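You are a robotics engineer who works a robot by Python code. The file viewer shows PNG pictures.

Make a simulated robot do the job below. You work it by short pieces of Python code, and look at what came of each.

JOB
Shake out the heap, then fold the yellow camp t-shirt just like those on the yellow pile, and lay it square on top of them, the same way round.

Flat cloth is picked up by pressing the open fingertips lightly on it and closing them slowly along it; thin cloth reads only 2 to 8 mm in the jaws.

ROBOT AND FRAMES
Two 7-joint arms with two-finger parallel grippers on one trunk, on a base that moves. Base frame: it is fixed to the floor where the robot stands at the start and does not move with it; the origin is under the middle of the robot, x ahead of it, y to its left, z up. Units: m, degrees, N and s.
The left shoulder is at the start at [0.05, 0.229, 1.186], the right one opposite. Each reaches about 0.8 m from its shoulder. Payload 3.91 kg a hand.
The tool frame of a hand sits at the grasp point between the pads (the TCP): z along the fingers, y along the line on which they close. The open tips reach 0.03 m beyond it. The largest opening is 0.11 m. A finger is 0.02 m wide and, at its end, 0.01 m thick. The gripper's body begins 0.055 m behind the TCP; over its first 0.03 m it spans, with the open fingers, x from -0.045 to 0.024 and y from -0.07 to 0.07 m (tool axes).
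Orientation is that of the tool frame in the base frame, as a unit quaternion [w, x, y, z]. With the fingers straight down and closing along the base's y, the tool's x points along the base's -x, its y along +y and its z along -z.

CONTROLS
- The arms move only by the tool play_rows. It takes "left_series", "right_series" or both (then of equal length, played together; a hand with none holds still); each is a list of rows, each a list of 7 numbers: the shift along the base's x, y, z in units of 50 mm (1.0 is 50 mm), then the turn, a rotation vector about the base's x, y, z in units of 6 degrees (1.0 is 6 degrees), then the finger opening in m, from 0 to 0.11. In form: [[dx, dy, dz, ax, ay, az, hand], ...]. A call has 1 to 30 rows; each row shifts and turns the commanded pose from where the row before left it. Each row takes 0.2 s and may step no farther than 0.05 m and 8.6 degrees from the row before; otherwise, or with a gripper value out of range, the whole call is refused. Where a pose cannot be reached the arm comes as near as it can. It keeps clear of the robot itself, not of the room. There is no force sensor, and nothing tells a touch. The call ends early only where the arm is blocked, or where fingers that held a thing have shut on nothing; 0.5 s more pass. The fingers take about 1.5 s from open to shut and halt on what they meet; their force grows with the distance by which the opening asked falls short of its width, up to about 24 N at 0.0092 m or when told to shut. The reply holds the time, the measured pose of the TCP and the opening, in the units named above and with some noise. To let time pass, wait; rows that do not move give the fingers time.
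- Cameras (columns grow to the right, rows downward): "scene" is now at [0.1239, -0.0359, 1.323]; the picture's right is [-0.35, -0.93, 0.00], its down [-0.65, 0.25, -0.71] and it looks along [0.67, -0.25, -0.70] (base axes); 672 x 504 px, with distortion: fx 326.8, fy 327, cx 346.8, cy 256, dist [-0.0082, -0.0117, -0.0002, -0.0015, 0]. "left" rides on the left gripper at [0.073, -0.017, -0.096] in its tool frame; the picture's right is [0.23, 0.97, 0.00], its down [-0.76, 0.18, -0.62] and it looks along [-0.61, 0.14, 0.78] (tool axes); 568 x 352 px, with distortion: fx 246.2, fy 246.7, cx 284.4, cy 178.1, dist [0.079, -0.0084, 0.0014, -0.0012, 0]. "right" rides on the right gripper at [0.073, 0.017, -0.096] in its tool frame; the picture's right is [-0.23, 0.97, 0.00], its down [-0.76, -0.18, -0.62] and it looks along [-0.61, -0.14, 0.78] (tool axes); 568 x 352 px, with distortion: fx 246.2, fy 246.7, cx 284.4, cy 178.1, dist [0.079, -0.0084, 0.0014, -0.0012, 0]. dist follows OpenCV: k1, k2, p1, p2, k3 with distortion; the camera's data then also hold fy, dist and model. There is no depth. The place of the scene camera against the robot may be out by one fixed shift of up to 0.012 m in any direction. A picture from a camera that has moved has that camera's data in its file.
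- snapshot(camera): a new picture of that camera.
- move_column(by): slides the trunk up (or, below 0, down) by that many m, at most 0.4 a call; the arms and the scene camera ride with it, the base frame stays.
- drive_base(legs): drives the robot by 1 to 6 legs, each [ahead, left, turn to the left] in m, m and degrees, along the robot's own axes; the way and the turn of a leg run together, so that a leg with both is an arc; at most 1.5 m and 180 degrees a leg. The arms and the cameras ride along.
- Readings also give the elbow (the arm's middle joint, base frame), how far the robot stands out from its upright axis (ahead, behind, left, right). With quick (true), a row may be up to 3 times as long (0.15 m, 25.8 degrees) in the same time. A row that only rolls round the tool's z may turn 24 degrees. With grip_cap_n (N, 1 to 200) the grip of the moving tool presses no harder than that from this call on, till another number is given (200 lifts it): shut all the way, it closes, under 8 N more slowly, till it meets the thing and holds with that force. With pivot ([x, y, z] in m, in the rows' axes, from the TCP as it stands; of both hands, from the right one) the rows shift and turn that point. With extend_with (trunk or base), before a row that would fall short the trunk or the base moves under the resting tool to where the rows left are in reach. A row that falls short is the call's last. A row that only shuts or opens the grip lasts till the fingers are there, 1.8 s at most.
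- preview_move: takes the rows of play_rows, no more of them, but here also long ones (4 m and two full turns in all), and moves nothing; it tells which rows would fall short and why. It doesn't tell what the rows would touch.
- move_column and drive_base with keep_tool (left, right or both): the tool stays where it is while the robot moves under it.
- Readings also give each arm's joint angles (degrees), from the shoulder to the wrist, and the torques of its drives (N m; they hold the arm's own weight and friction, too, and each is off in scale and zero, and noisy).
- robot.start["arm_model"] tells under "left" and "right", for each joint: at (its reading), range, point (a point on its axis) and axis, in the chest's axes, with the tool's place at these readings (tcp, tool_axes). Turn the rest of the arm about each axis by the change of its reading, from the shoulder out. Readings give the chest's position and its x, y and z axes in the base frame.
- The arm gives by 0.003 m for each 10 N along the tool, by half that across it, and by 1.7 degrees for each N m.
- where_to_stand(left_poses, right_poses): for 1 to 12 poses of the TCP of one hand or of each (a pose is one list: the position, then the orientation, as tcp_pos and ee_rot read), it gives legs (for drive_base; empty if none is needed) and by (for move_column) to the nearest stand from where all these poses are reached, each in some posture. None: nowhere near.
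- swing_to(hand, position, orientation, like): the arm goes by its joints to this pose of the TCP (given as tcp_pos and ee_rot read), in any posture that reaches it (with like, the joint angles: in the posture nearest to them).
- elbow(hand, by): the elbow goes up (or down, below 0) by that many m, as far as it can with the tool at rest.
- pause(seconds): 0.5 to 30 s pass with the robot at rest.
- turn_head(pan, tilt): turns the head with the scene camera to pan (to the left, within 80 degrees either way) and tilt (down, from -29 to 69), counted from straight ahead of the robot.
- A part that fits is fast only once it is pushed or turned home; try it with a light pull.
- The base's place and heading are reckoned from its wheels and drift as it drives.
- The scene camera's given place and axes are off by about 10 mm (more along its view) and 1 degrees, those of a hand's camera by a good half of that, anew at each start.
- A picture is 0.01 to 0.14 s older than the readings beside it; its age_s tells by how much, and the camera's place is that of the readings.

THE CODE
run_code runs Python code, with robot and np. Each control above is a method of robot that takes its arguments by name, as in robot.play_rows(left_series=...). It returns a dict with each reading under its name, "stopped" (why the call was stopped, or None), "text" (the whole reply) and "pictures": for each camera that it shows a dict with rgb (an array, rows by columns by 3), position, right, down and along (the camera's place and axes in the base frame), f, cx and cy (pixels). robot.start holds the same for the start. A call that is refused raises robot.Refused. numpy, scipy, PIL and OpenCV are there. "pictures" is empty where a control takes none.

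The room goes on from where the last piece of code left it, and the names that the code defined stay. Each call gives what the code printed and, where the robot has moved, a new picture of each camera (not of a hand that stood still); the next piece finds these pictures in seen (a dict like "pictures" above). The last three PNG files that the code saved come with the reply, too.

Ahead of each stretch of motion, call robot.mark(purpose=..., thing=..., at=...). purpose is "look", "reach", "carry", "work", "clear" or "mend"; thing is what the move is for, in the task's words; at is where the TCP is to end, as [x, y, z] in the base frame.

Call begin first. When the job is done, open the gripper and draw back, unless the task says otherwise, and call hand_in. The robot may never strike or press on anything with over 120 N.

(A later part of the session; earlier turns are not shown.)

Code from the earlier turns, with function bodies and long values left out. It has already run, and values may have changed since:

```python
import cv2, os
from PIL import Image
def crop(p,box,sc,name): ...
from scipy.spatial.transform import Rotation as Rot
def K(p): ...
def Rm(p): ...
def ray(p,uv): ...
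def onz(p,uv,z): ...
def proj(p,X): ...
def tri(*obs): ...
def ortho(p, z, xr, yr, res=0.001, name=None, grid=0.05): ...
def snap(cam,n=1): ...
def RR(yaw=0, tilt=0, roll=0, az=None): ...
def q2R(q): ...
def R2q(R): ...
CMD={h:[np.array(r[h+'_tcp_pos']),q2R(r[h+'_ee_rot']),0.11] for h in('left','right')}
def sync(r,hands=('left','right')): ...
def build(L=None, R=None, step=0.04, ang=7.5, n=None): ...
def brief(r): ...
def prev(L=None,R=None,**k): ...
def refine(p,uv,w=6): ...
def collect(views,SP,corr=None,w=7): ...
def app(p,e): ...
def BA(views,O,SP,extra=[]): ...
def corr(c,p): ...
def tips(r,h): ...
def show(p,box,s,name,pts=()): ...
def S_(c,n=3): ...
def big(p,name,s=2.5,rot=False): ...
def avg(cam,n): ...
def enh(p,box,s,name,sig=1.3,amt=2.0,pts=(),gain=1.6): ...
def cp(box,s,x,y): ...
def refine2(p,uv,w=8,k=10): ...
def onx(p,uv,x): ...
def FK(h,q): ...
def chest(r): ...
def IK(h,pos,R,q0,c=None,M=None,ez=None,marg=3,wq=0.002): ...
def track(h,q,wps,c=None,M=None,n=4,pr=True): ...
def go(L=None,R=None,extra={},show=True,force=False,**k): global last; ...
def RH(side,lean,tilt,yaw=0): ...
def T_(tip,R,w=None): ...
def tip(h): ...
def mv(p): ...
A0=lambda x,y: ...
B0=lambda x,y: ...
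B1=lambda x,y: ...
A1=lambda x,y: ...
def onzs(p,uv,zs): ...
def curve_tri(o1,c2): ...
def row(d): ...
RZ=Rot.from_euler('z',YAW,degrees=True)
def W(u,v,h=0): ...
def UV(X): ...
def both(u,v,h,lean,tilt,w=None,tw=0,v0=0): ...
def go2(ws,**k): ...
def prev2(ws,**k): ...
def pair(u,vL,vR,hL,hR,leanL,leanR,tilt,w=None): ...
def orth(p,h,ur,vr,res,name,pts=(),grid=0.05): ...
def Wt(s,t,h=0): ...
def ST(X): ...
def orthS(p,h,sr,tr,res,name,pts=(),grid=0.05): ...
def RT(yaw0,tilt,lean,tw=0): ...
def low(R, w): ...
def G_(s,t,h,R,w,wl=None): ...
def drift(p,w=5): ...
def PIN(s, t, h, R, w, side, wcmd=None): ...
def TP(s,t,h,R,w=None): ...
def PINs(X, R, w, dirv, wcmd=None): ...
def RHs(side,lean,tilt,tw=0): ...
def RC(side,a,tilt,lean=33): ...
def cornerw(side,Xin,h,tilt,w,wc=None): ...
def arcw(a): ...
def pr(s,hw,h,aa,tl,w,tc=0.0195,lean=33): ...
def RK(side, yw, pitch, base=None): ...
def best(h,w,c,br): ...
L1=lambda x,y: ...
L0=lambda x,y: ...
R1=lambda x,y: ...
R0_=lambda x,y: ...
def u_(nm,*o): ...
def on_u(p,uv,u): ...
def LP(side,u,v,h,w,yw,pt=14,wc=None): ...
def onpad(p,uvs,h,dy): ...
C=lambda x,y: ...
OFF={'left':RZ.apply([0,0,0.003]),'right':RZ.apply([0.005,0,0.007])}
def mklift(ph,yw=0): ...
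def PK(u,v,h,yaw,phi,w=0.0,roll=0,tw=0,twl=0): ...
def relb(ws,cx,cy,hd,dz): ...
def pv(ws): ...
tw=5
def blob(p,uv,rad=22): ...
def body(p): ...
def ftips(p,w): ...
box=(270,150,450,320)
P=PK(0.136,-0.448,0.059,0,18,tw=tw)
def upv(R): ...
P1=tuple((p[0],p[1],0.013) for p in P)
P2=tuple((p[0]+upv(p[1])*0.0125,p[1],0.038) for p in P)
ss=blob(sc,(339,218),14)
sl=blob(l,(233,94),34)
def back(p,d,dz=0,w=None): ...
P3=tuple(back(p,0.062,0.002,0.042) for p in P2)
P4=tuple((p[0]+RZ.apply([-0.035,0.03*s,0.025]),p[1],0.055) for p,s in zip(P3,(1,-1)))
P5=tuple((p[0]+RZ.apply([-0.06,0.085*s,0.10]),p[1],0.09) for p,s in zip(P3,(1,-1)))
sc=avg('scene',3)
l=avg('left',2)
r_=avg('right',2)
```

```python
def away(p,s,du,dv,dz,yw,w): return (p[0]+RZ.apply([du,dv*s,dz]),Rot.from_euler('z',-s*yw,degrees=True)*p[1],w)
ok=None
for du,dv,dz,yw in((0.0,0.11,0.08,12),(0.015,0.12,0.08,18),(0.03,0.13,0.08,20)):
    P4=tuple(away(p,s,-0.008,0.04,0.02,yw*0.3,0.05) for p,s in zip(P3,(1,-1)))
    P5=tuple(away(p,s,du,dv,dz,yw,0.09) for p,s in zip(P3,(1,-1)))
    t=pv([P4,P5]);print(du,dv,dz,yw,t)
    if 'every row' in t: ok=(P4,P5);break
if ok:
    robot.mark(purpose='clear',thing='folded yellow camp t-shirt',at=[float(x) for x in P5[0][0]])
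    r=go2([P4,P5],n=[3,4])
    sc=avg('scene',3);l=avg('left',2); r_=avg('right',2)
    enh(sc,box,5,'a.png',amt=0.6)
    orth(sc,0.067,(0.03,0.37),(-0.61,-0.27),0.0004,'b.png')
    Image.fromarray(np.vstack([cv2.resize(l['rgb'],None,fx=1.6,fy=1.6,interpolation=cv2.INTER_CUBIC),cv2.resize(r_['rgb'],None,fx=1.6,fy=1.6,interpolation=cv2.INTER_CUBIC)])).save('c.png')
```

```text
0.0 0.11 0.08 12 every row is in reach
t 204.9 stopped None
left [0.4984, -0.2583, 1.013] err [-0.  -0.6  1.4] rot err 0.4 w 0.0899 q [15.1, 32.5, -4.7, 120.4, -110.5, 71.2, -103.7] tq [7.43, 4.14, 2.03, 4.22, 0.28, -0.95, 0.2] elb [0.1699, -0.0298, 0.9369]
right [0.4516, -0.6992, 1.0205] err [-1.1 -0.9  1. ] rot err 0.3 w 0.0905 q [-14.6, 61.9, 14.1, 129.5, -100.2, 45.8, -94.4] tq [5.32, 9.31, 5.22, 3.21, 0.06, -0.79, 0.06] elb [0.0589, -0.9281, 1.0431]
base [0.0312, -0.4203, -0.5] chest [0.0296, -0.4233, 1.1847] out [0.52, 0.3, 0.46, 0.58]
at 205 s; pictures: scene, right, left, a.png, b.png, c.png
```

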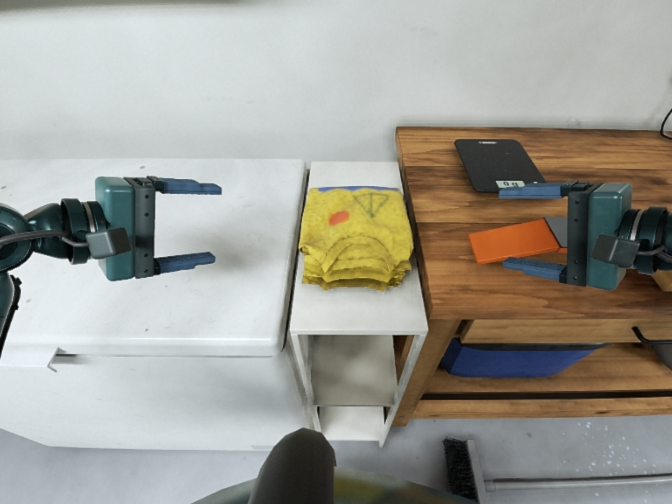

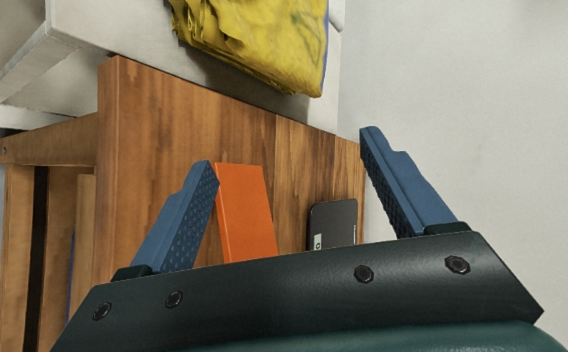

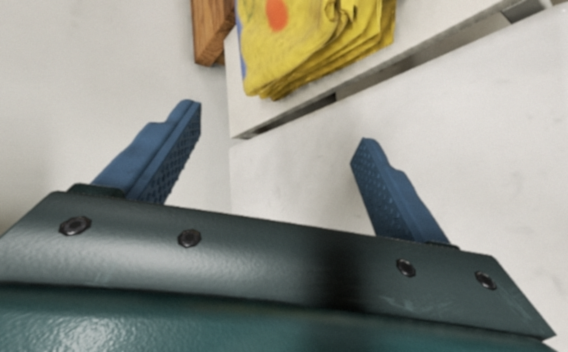

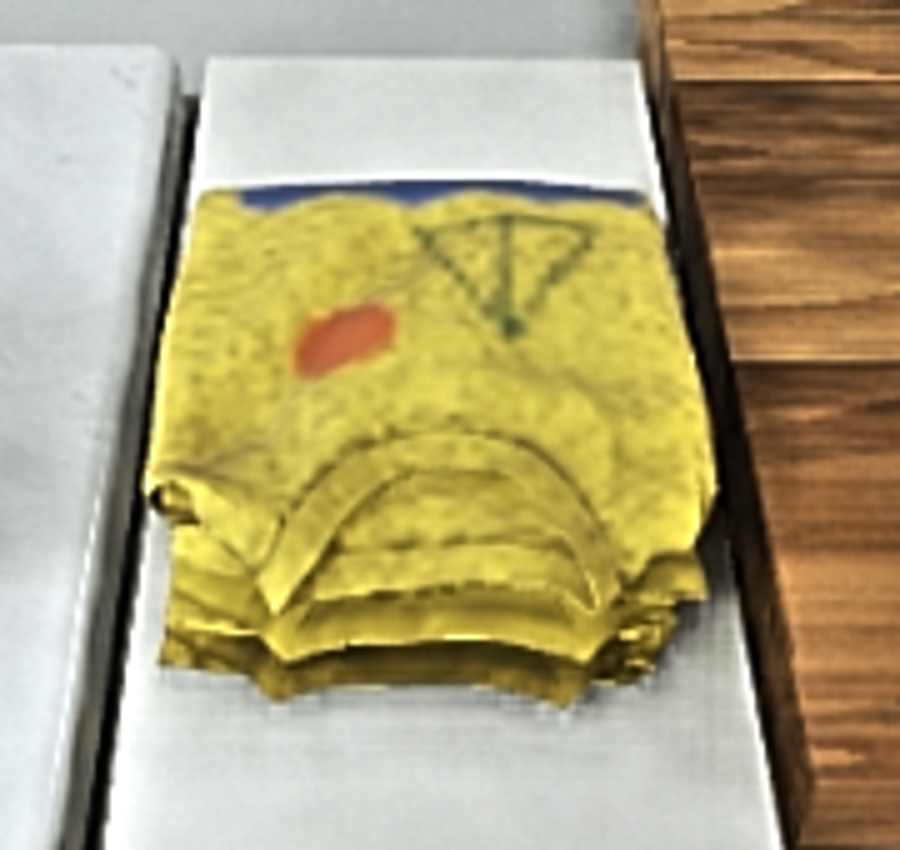

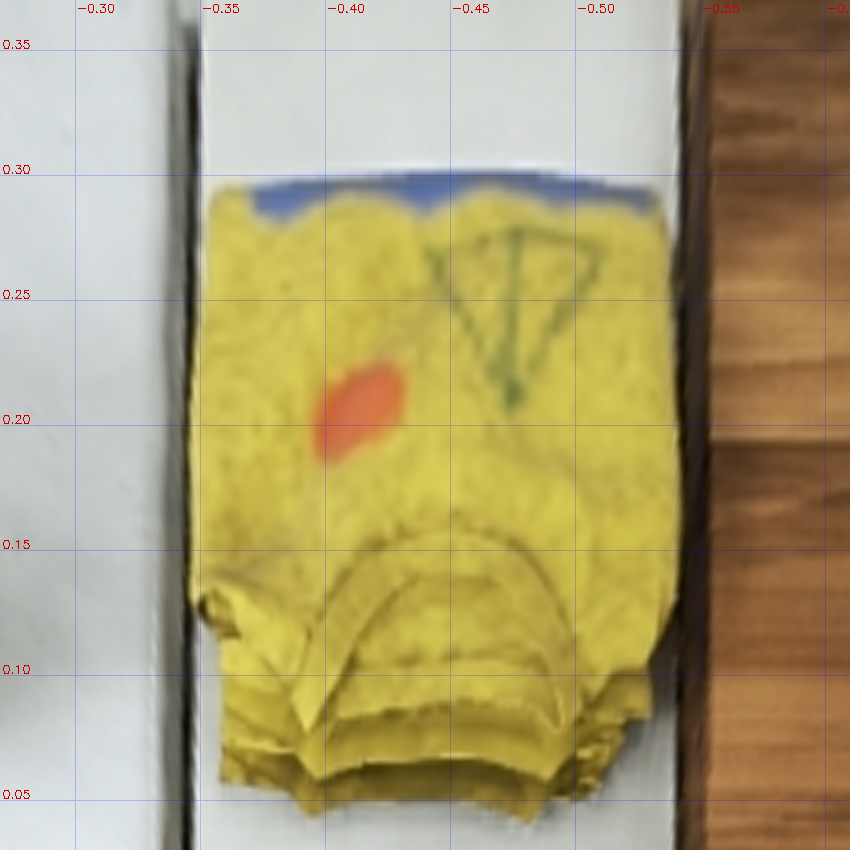

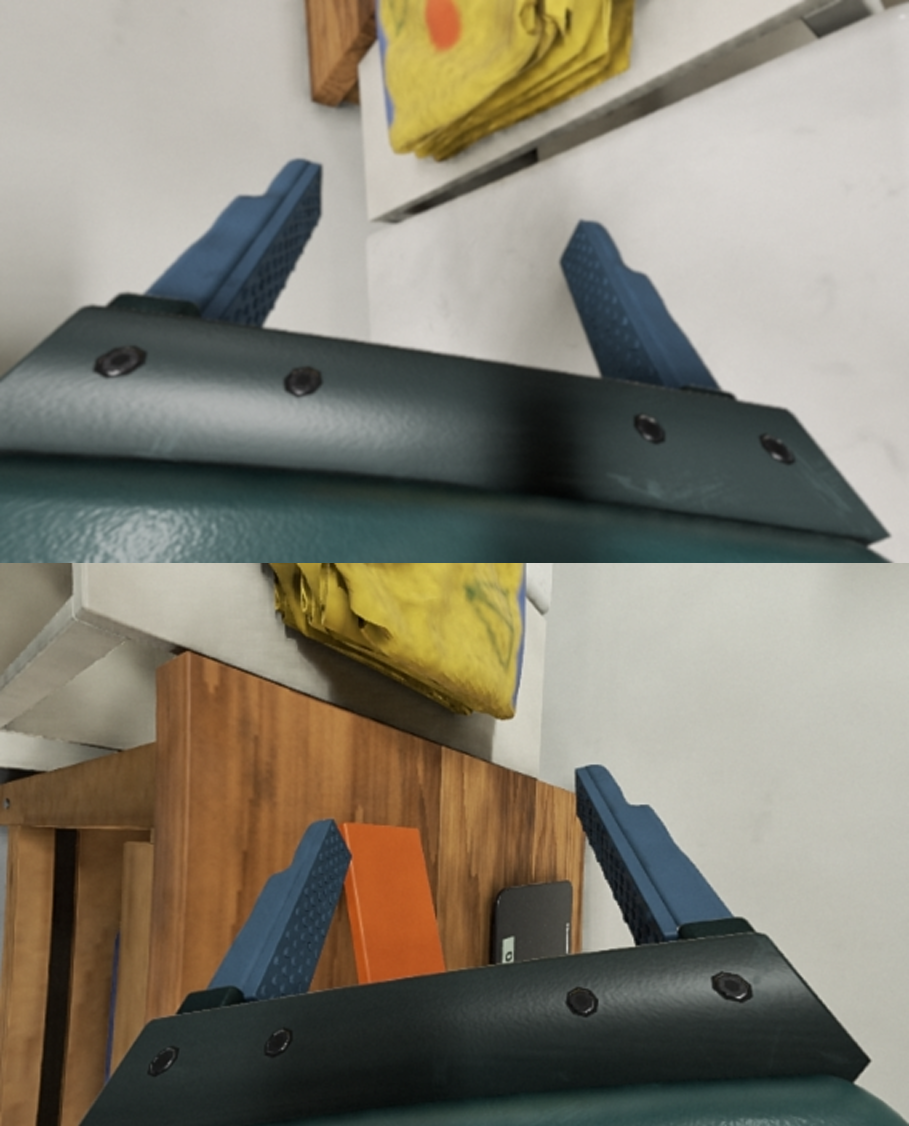

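```python
ss=blob(sc,(339,218),14);sl=blob(l,(277,14),24)
print('sun',UV(tri((sc,ss),(l,sl))[0]),tri((sc,ss),(l,sl))[1])
for nm,a,p,b in(('farL',(200,194),l,(247,95)),('farR',(652,200),r_,(320,96))):
    X,e=tri((sc,cp(box,5,*a)),(p,b));print(nm,UV(X),e)
enh(l,(220,0,420,120),5,'a.png',amt=0.5);enh(r_,(155,0,355,120),5,'b.png',amt=0.5)
big(sc,'c.png',2)
```

```text
sun [ 0.203  -0.4128  0.068 ] [0.0013, 0.0013]
farL [ 0.2951 -0.3543  0.0624] [0.002, 0.002]
farR [ 0.294  -0.5375  0.0663] [0.0027, 0.0027]
at 205 s; pictures: a.png, b.png, c.png
```

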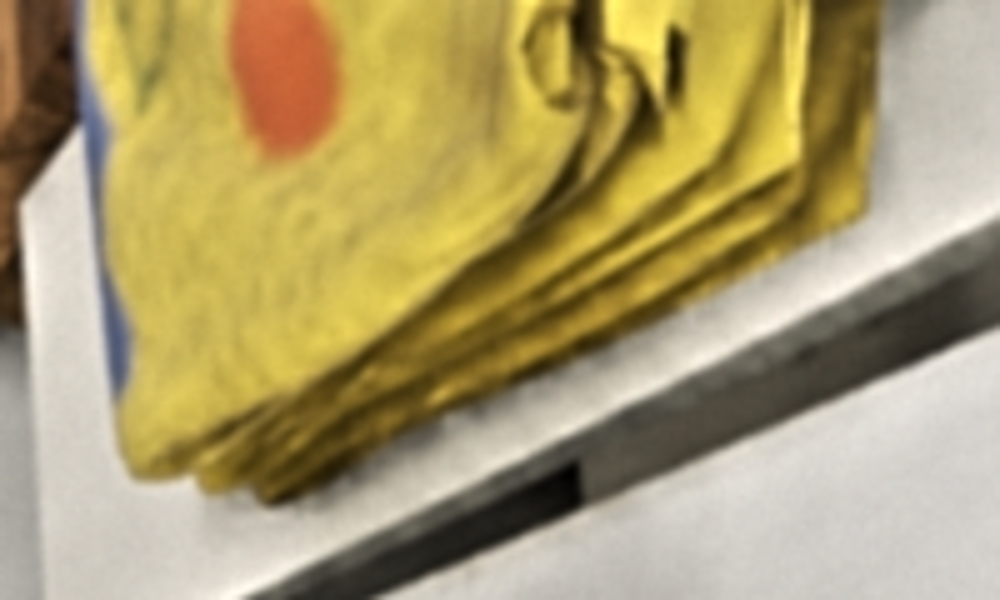

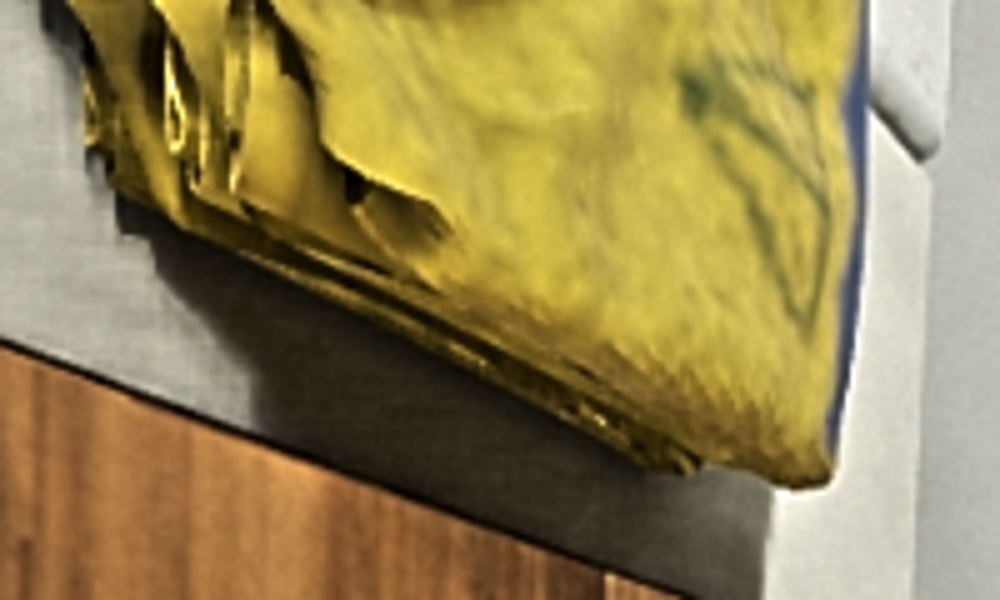

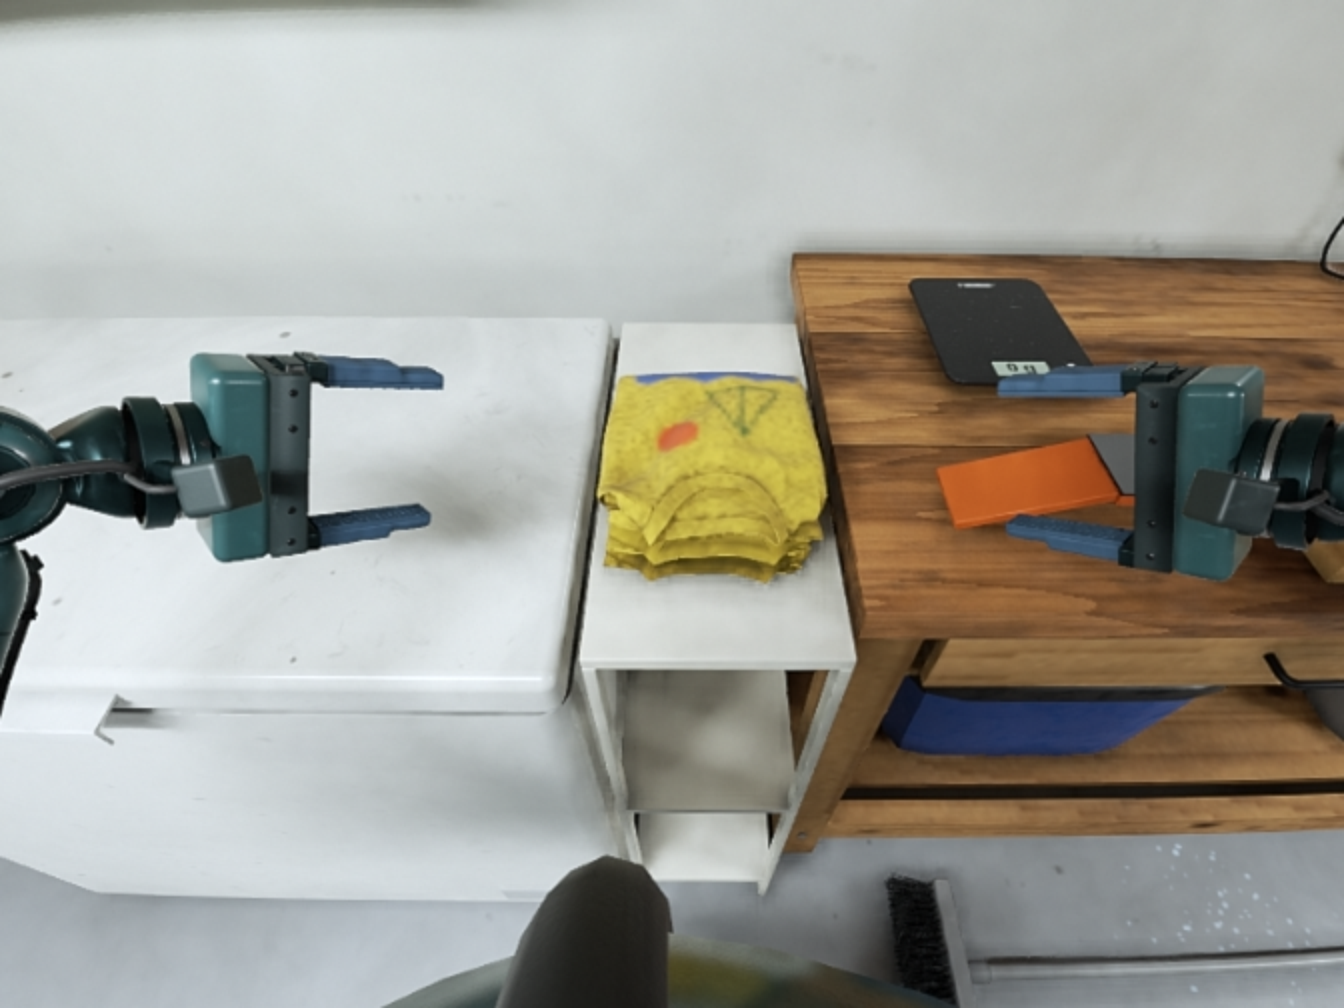

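Request:
hand_in()

```text
Handed in.
```

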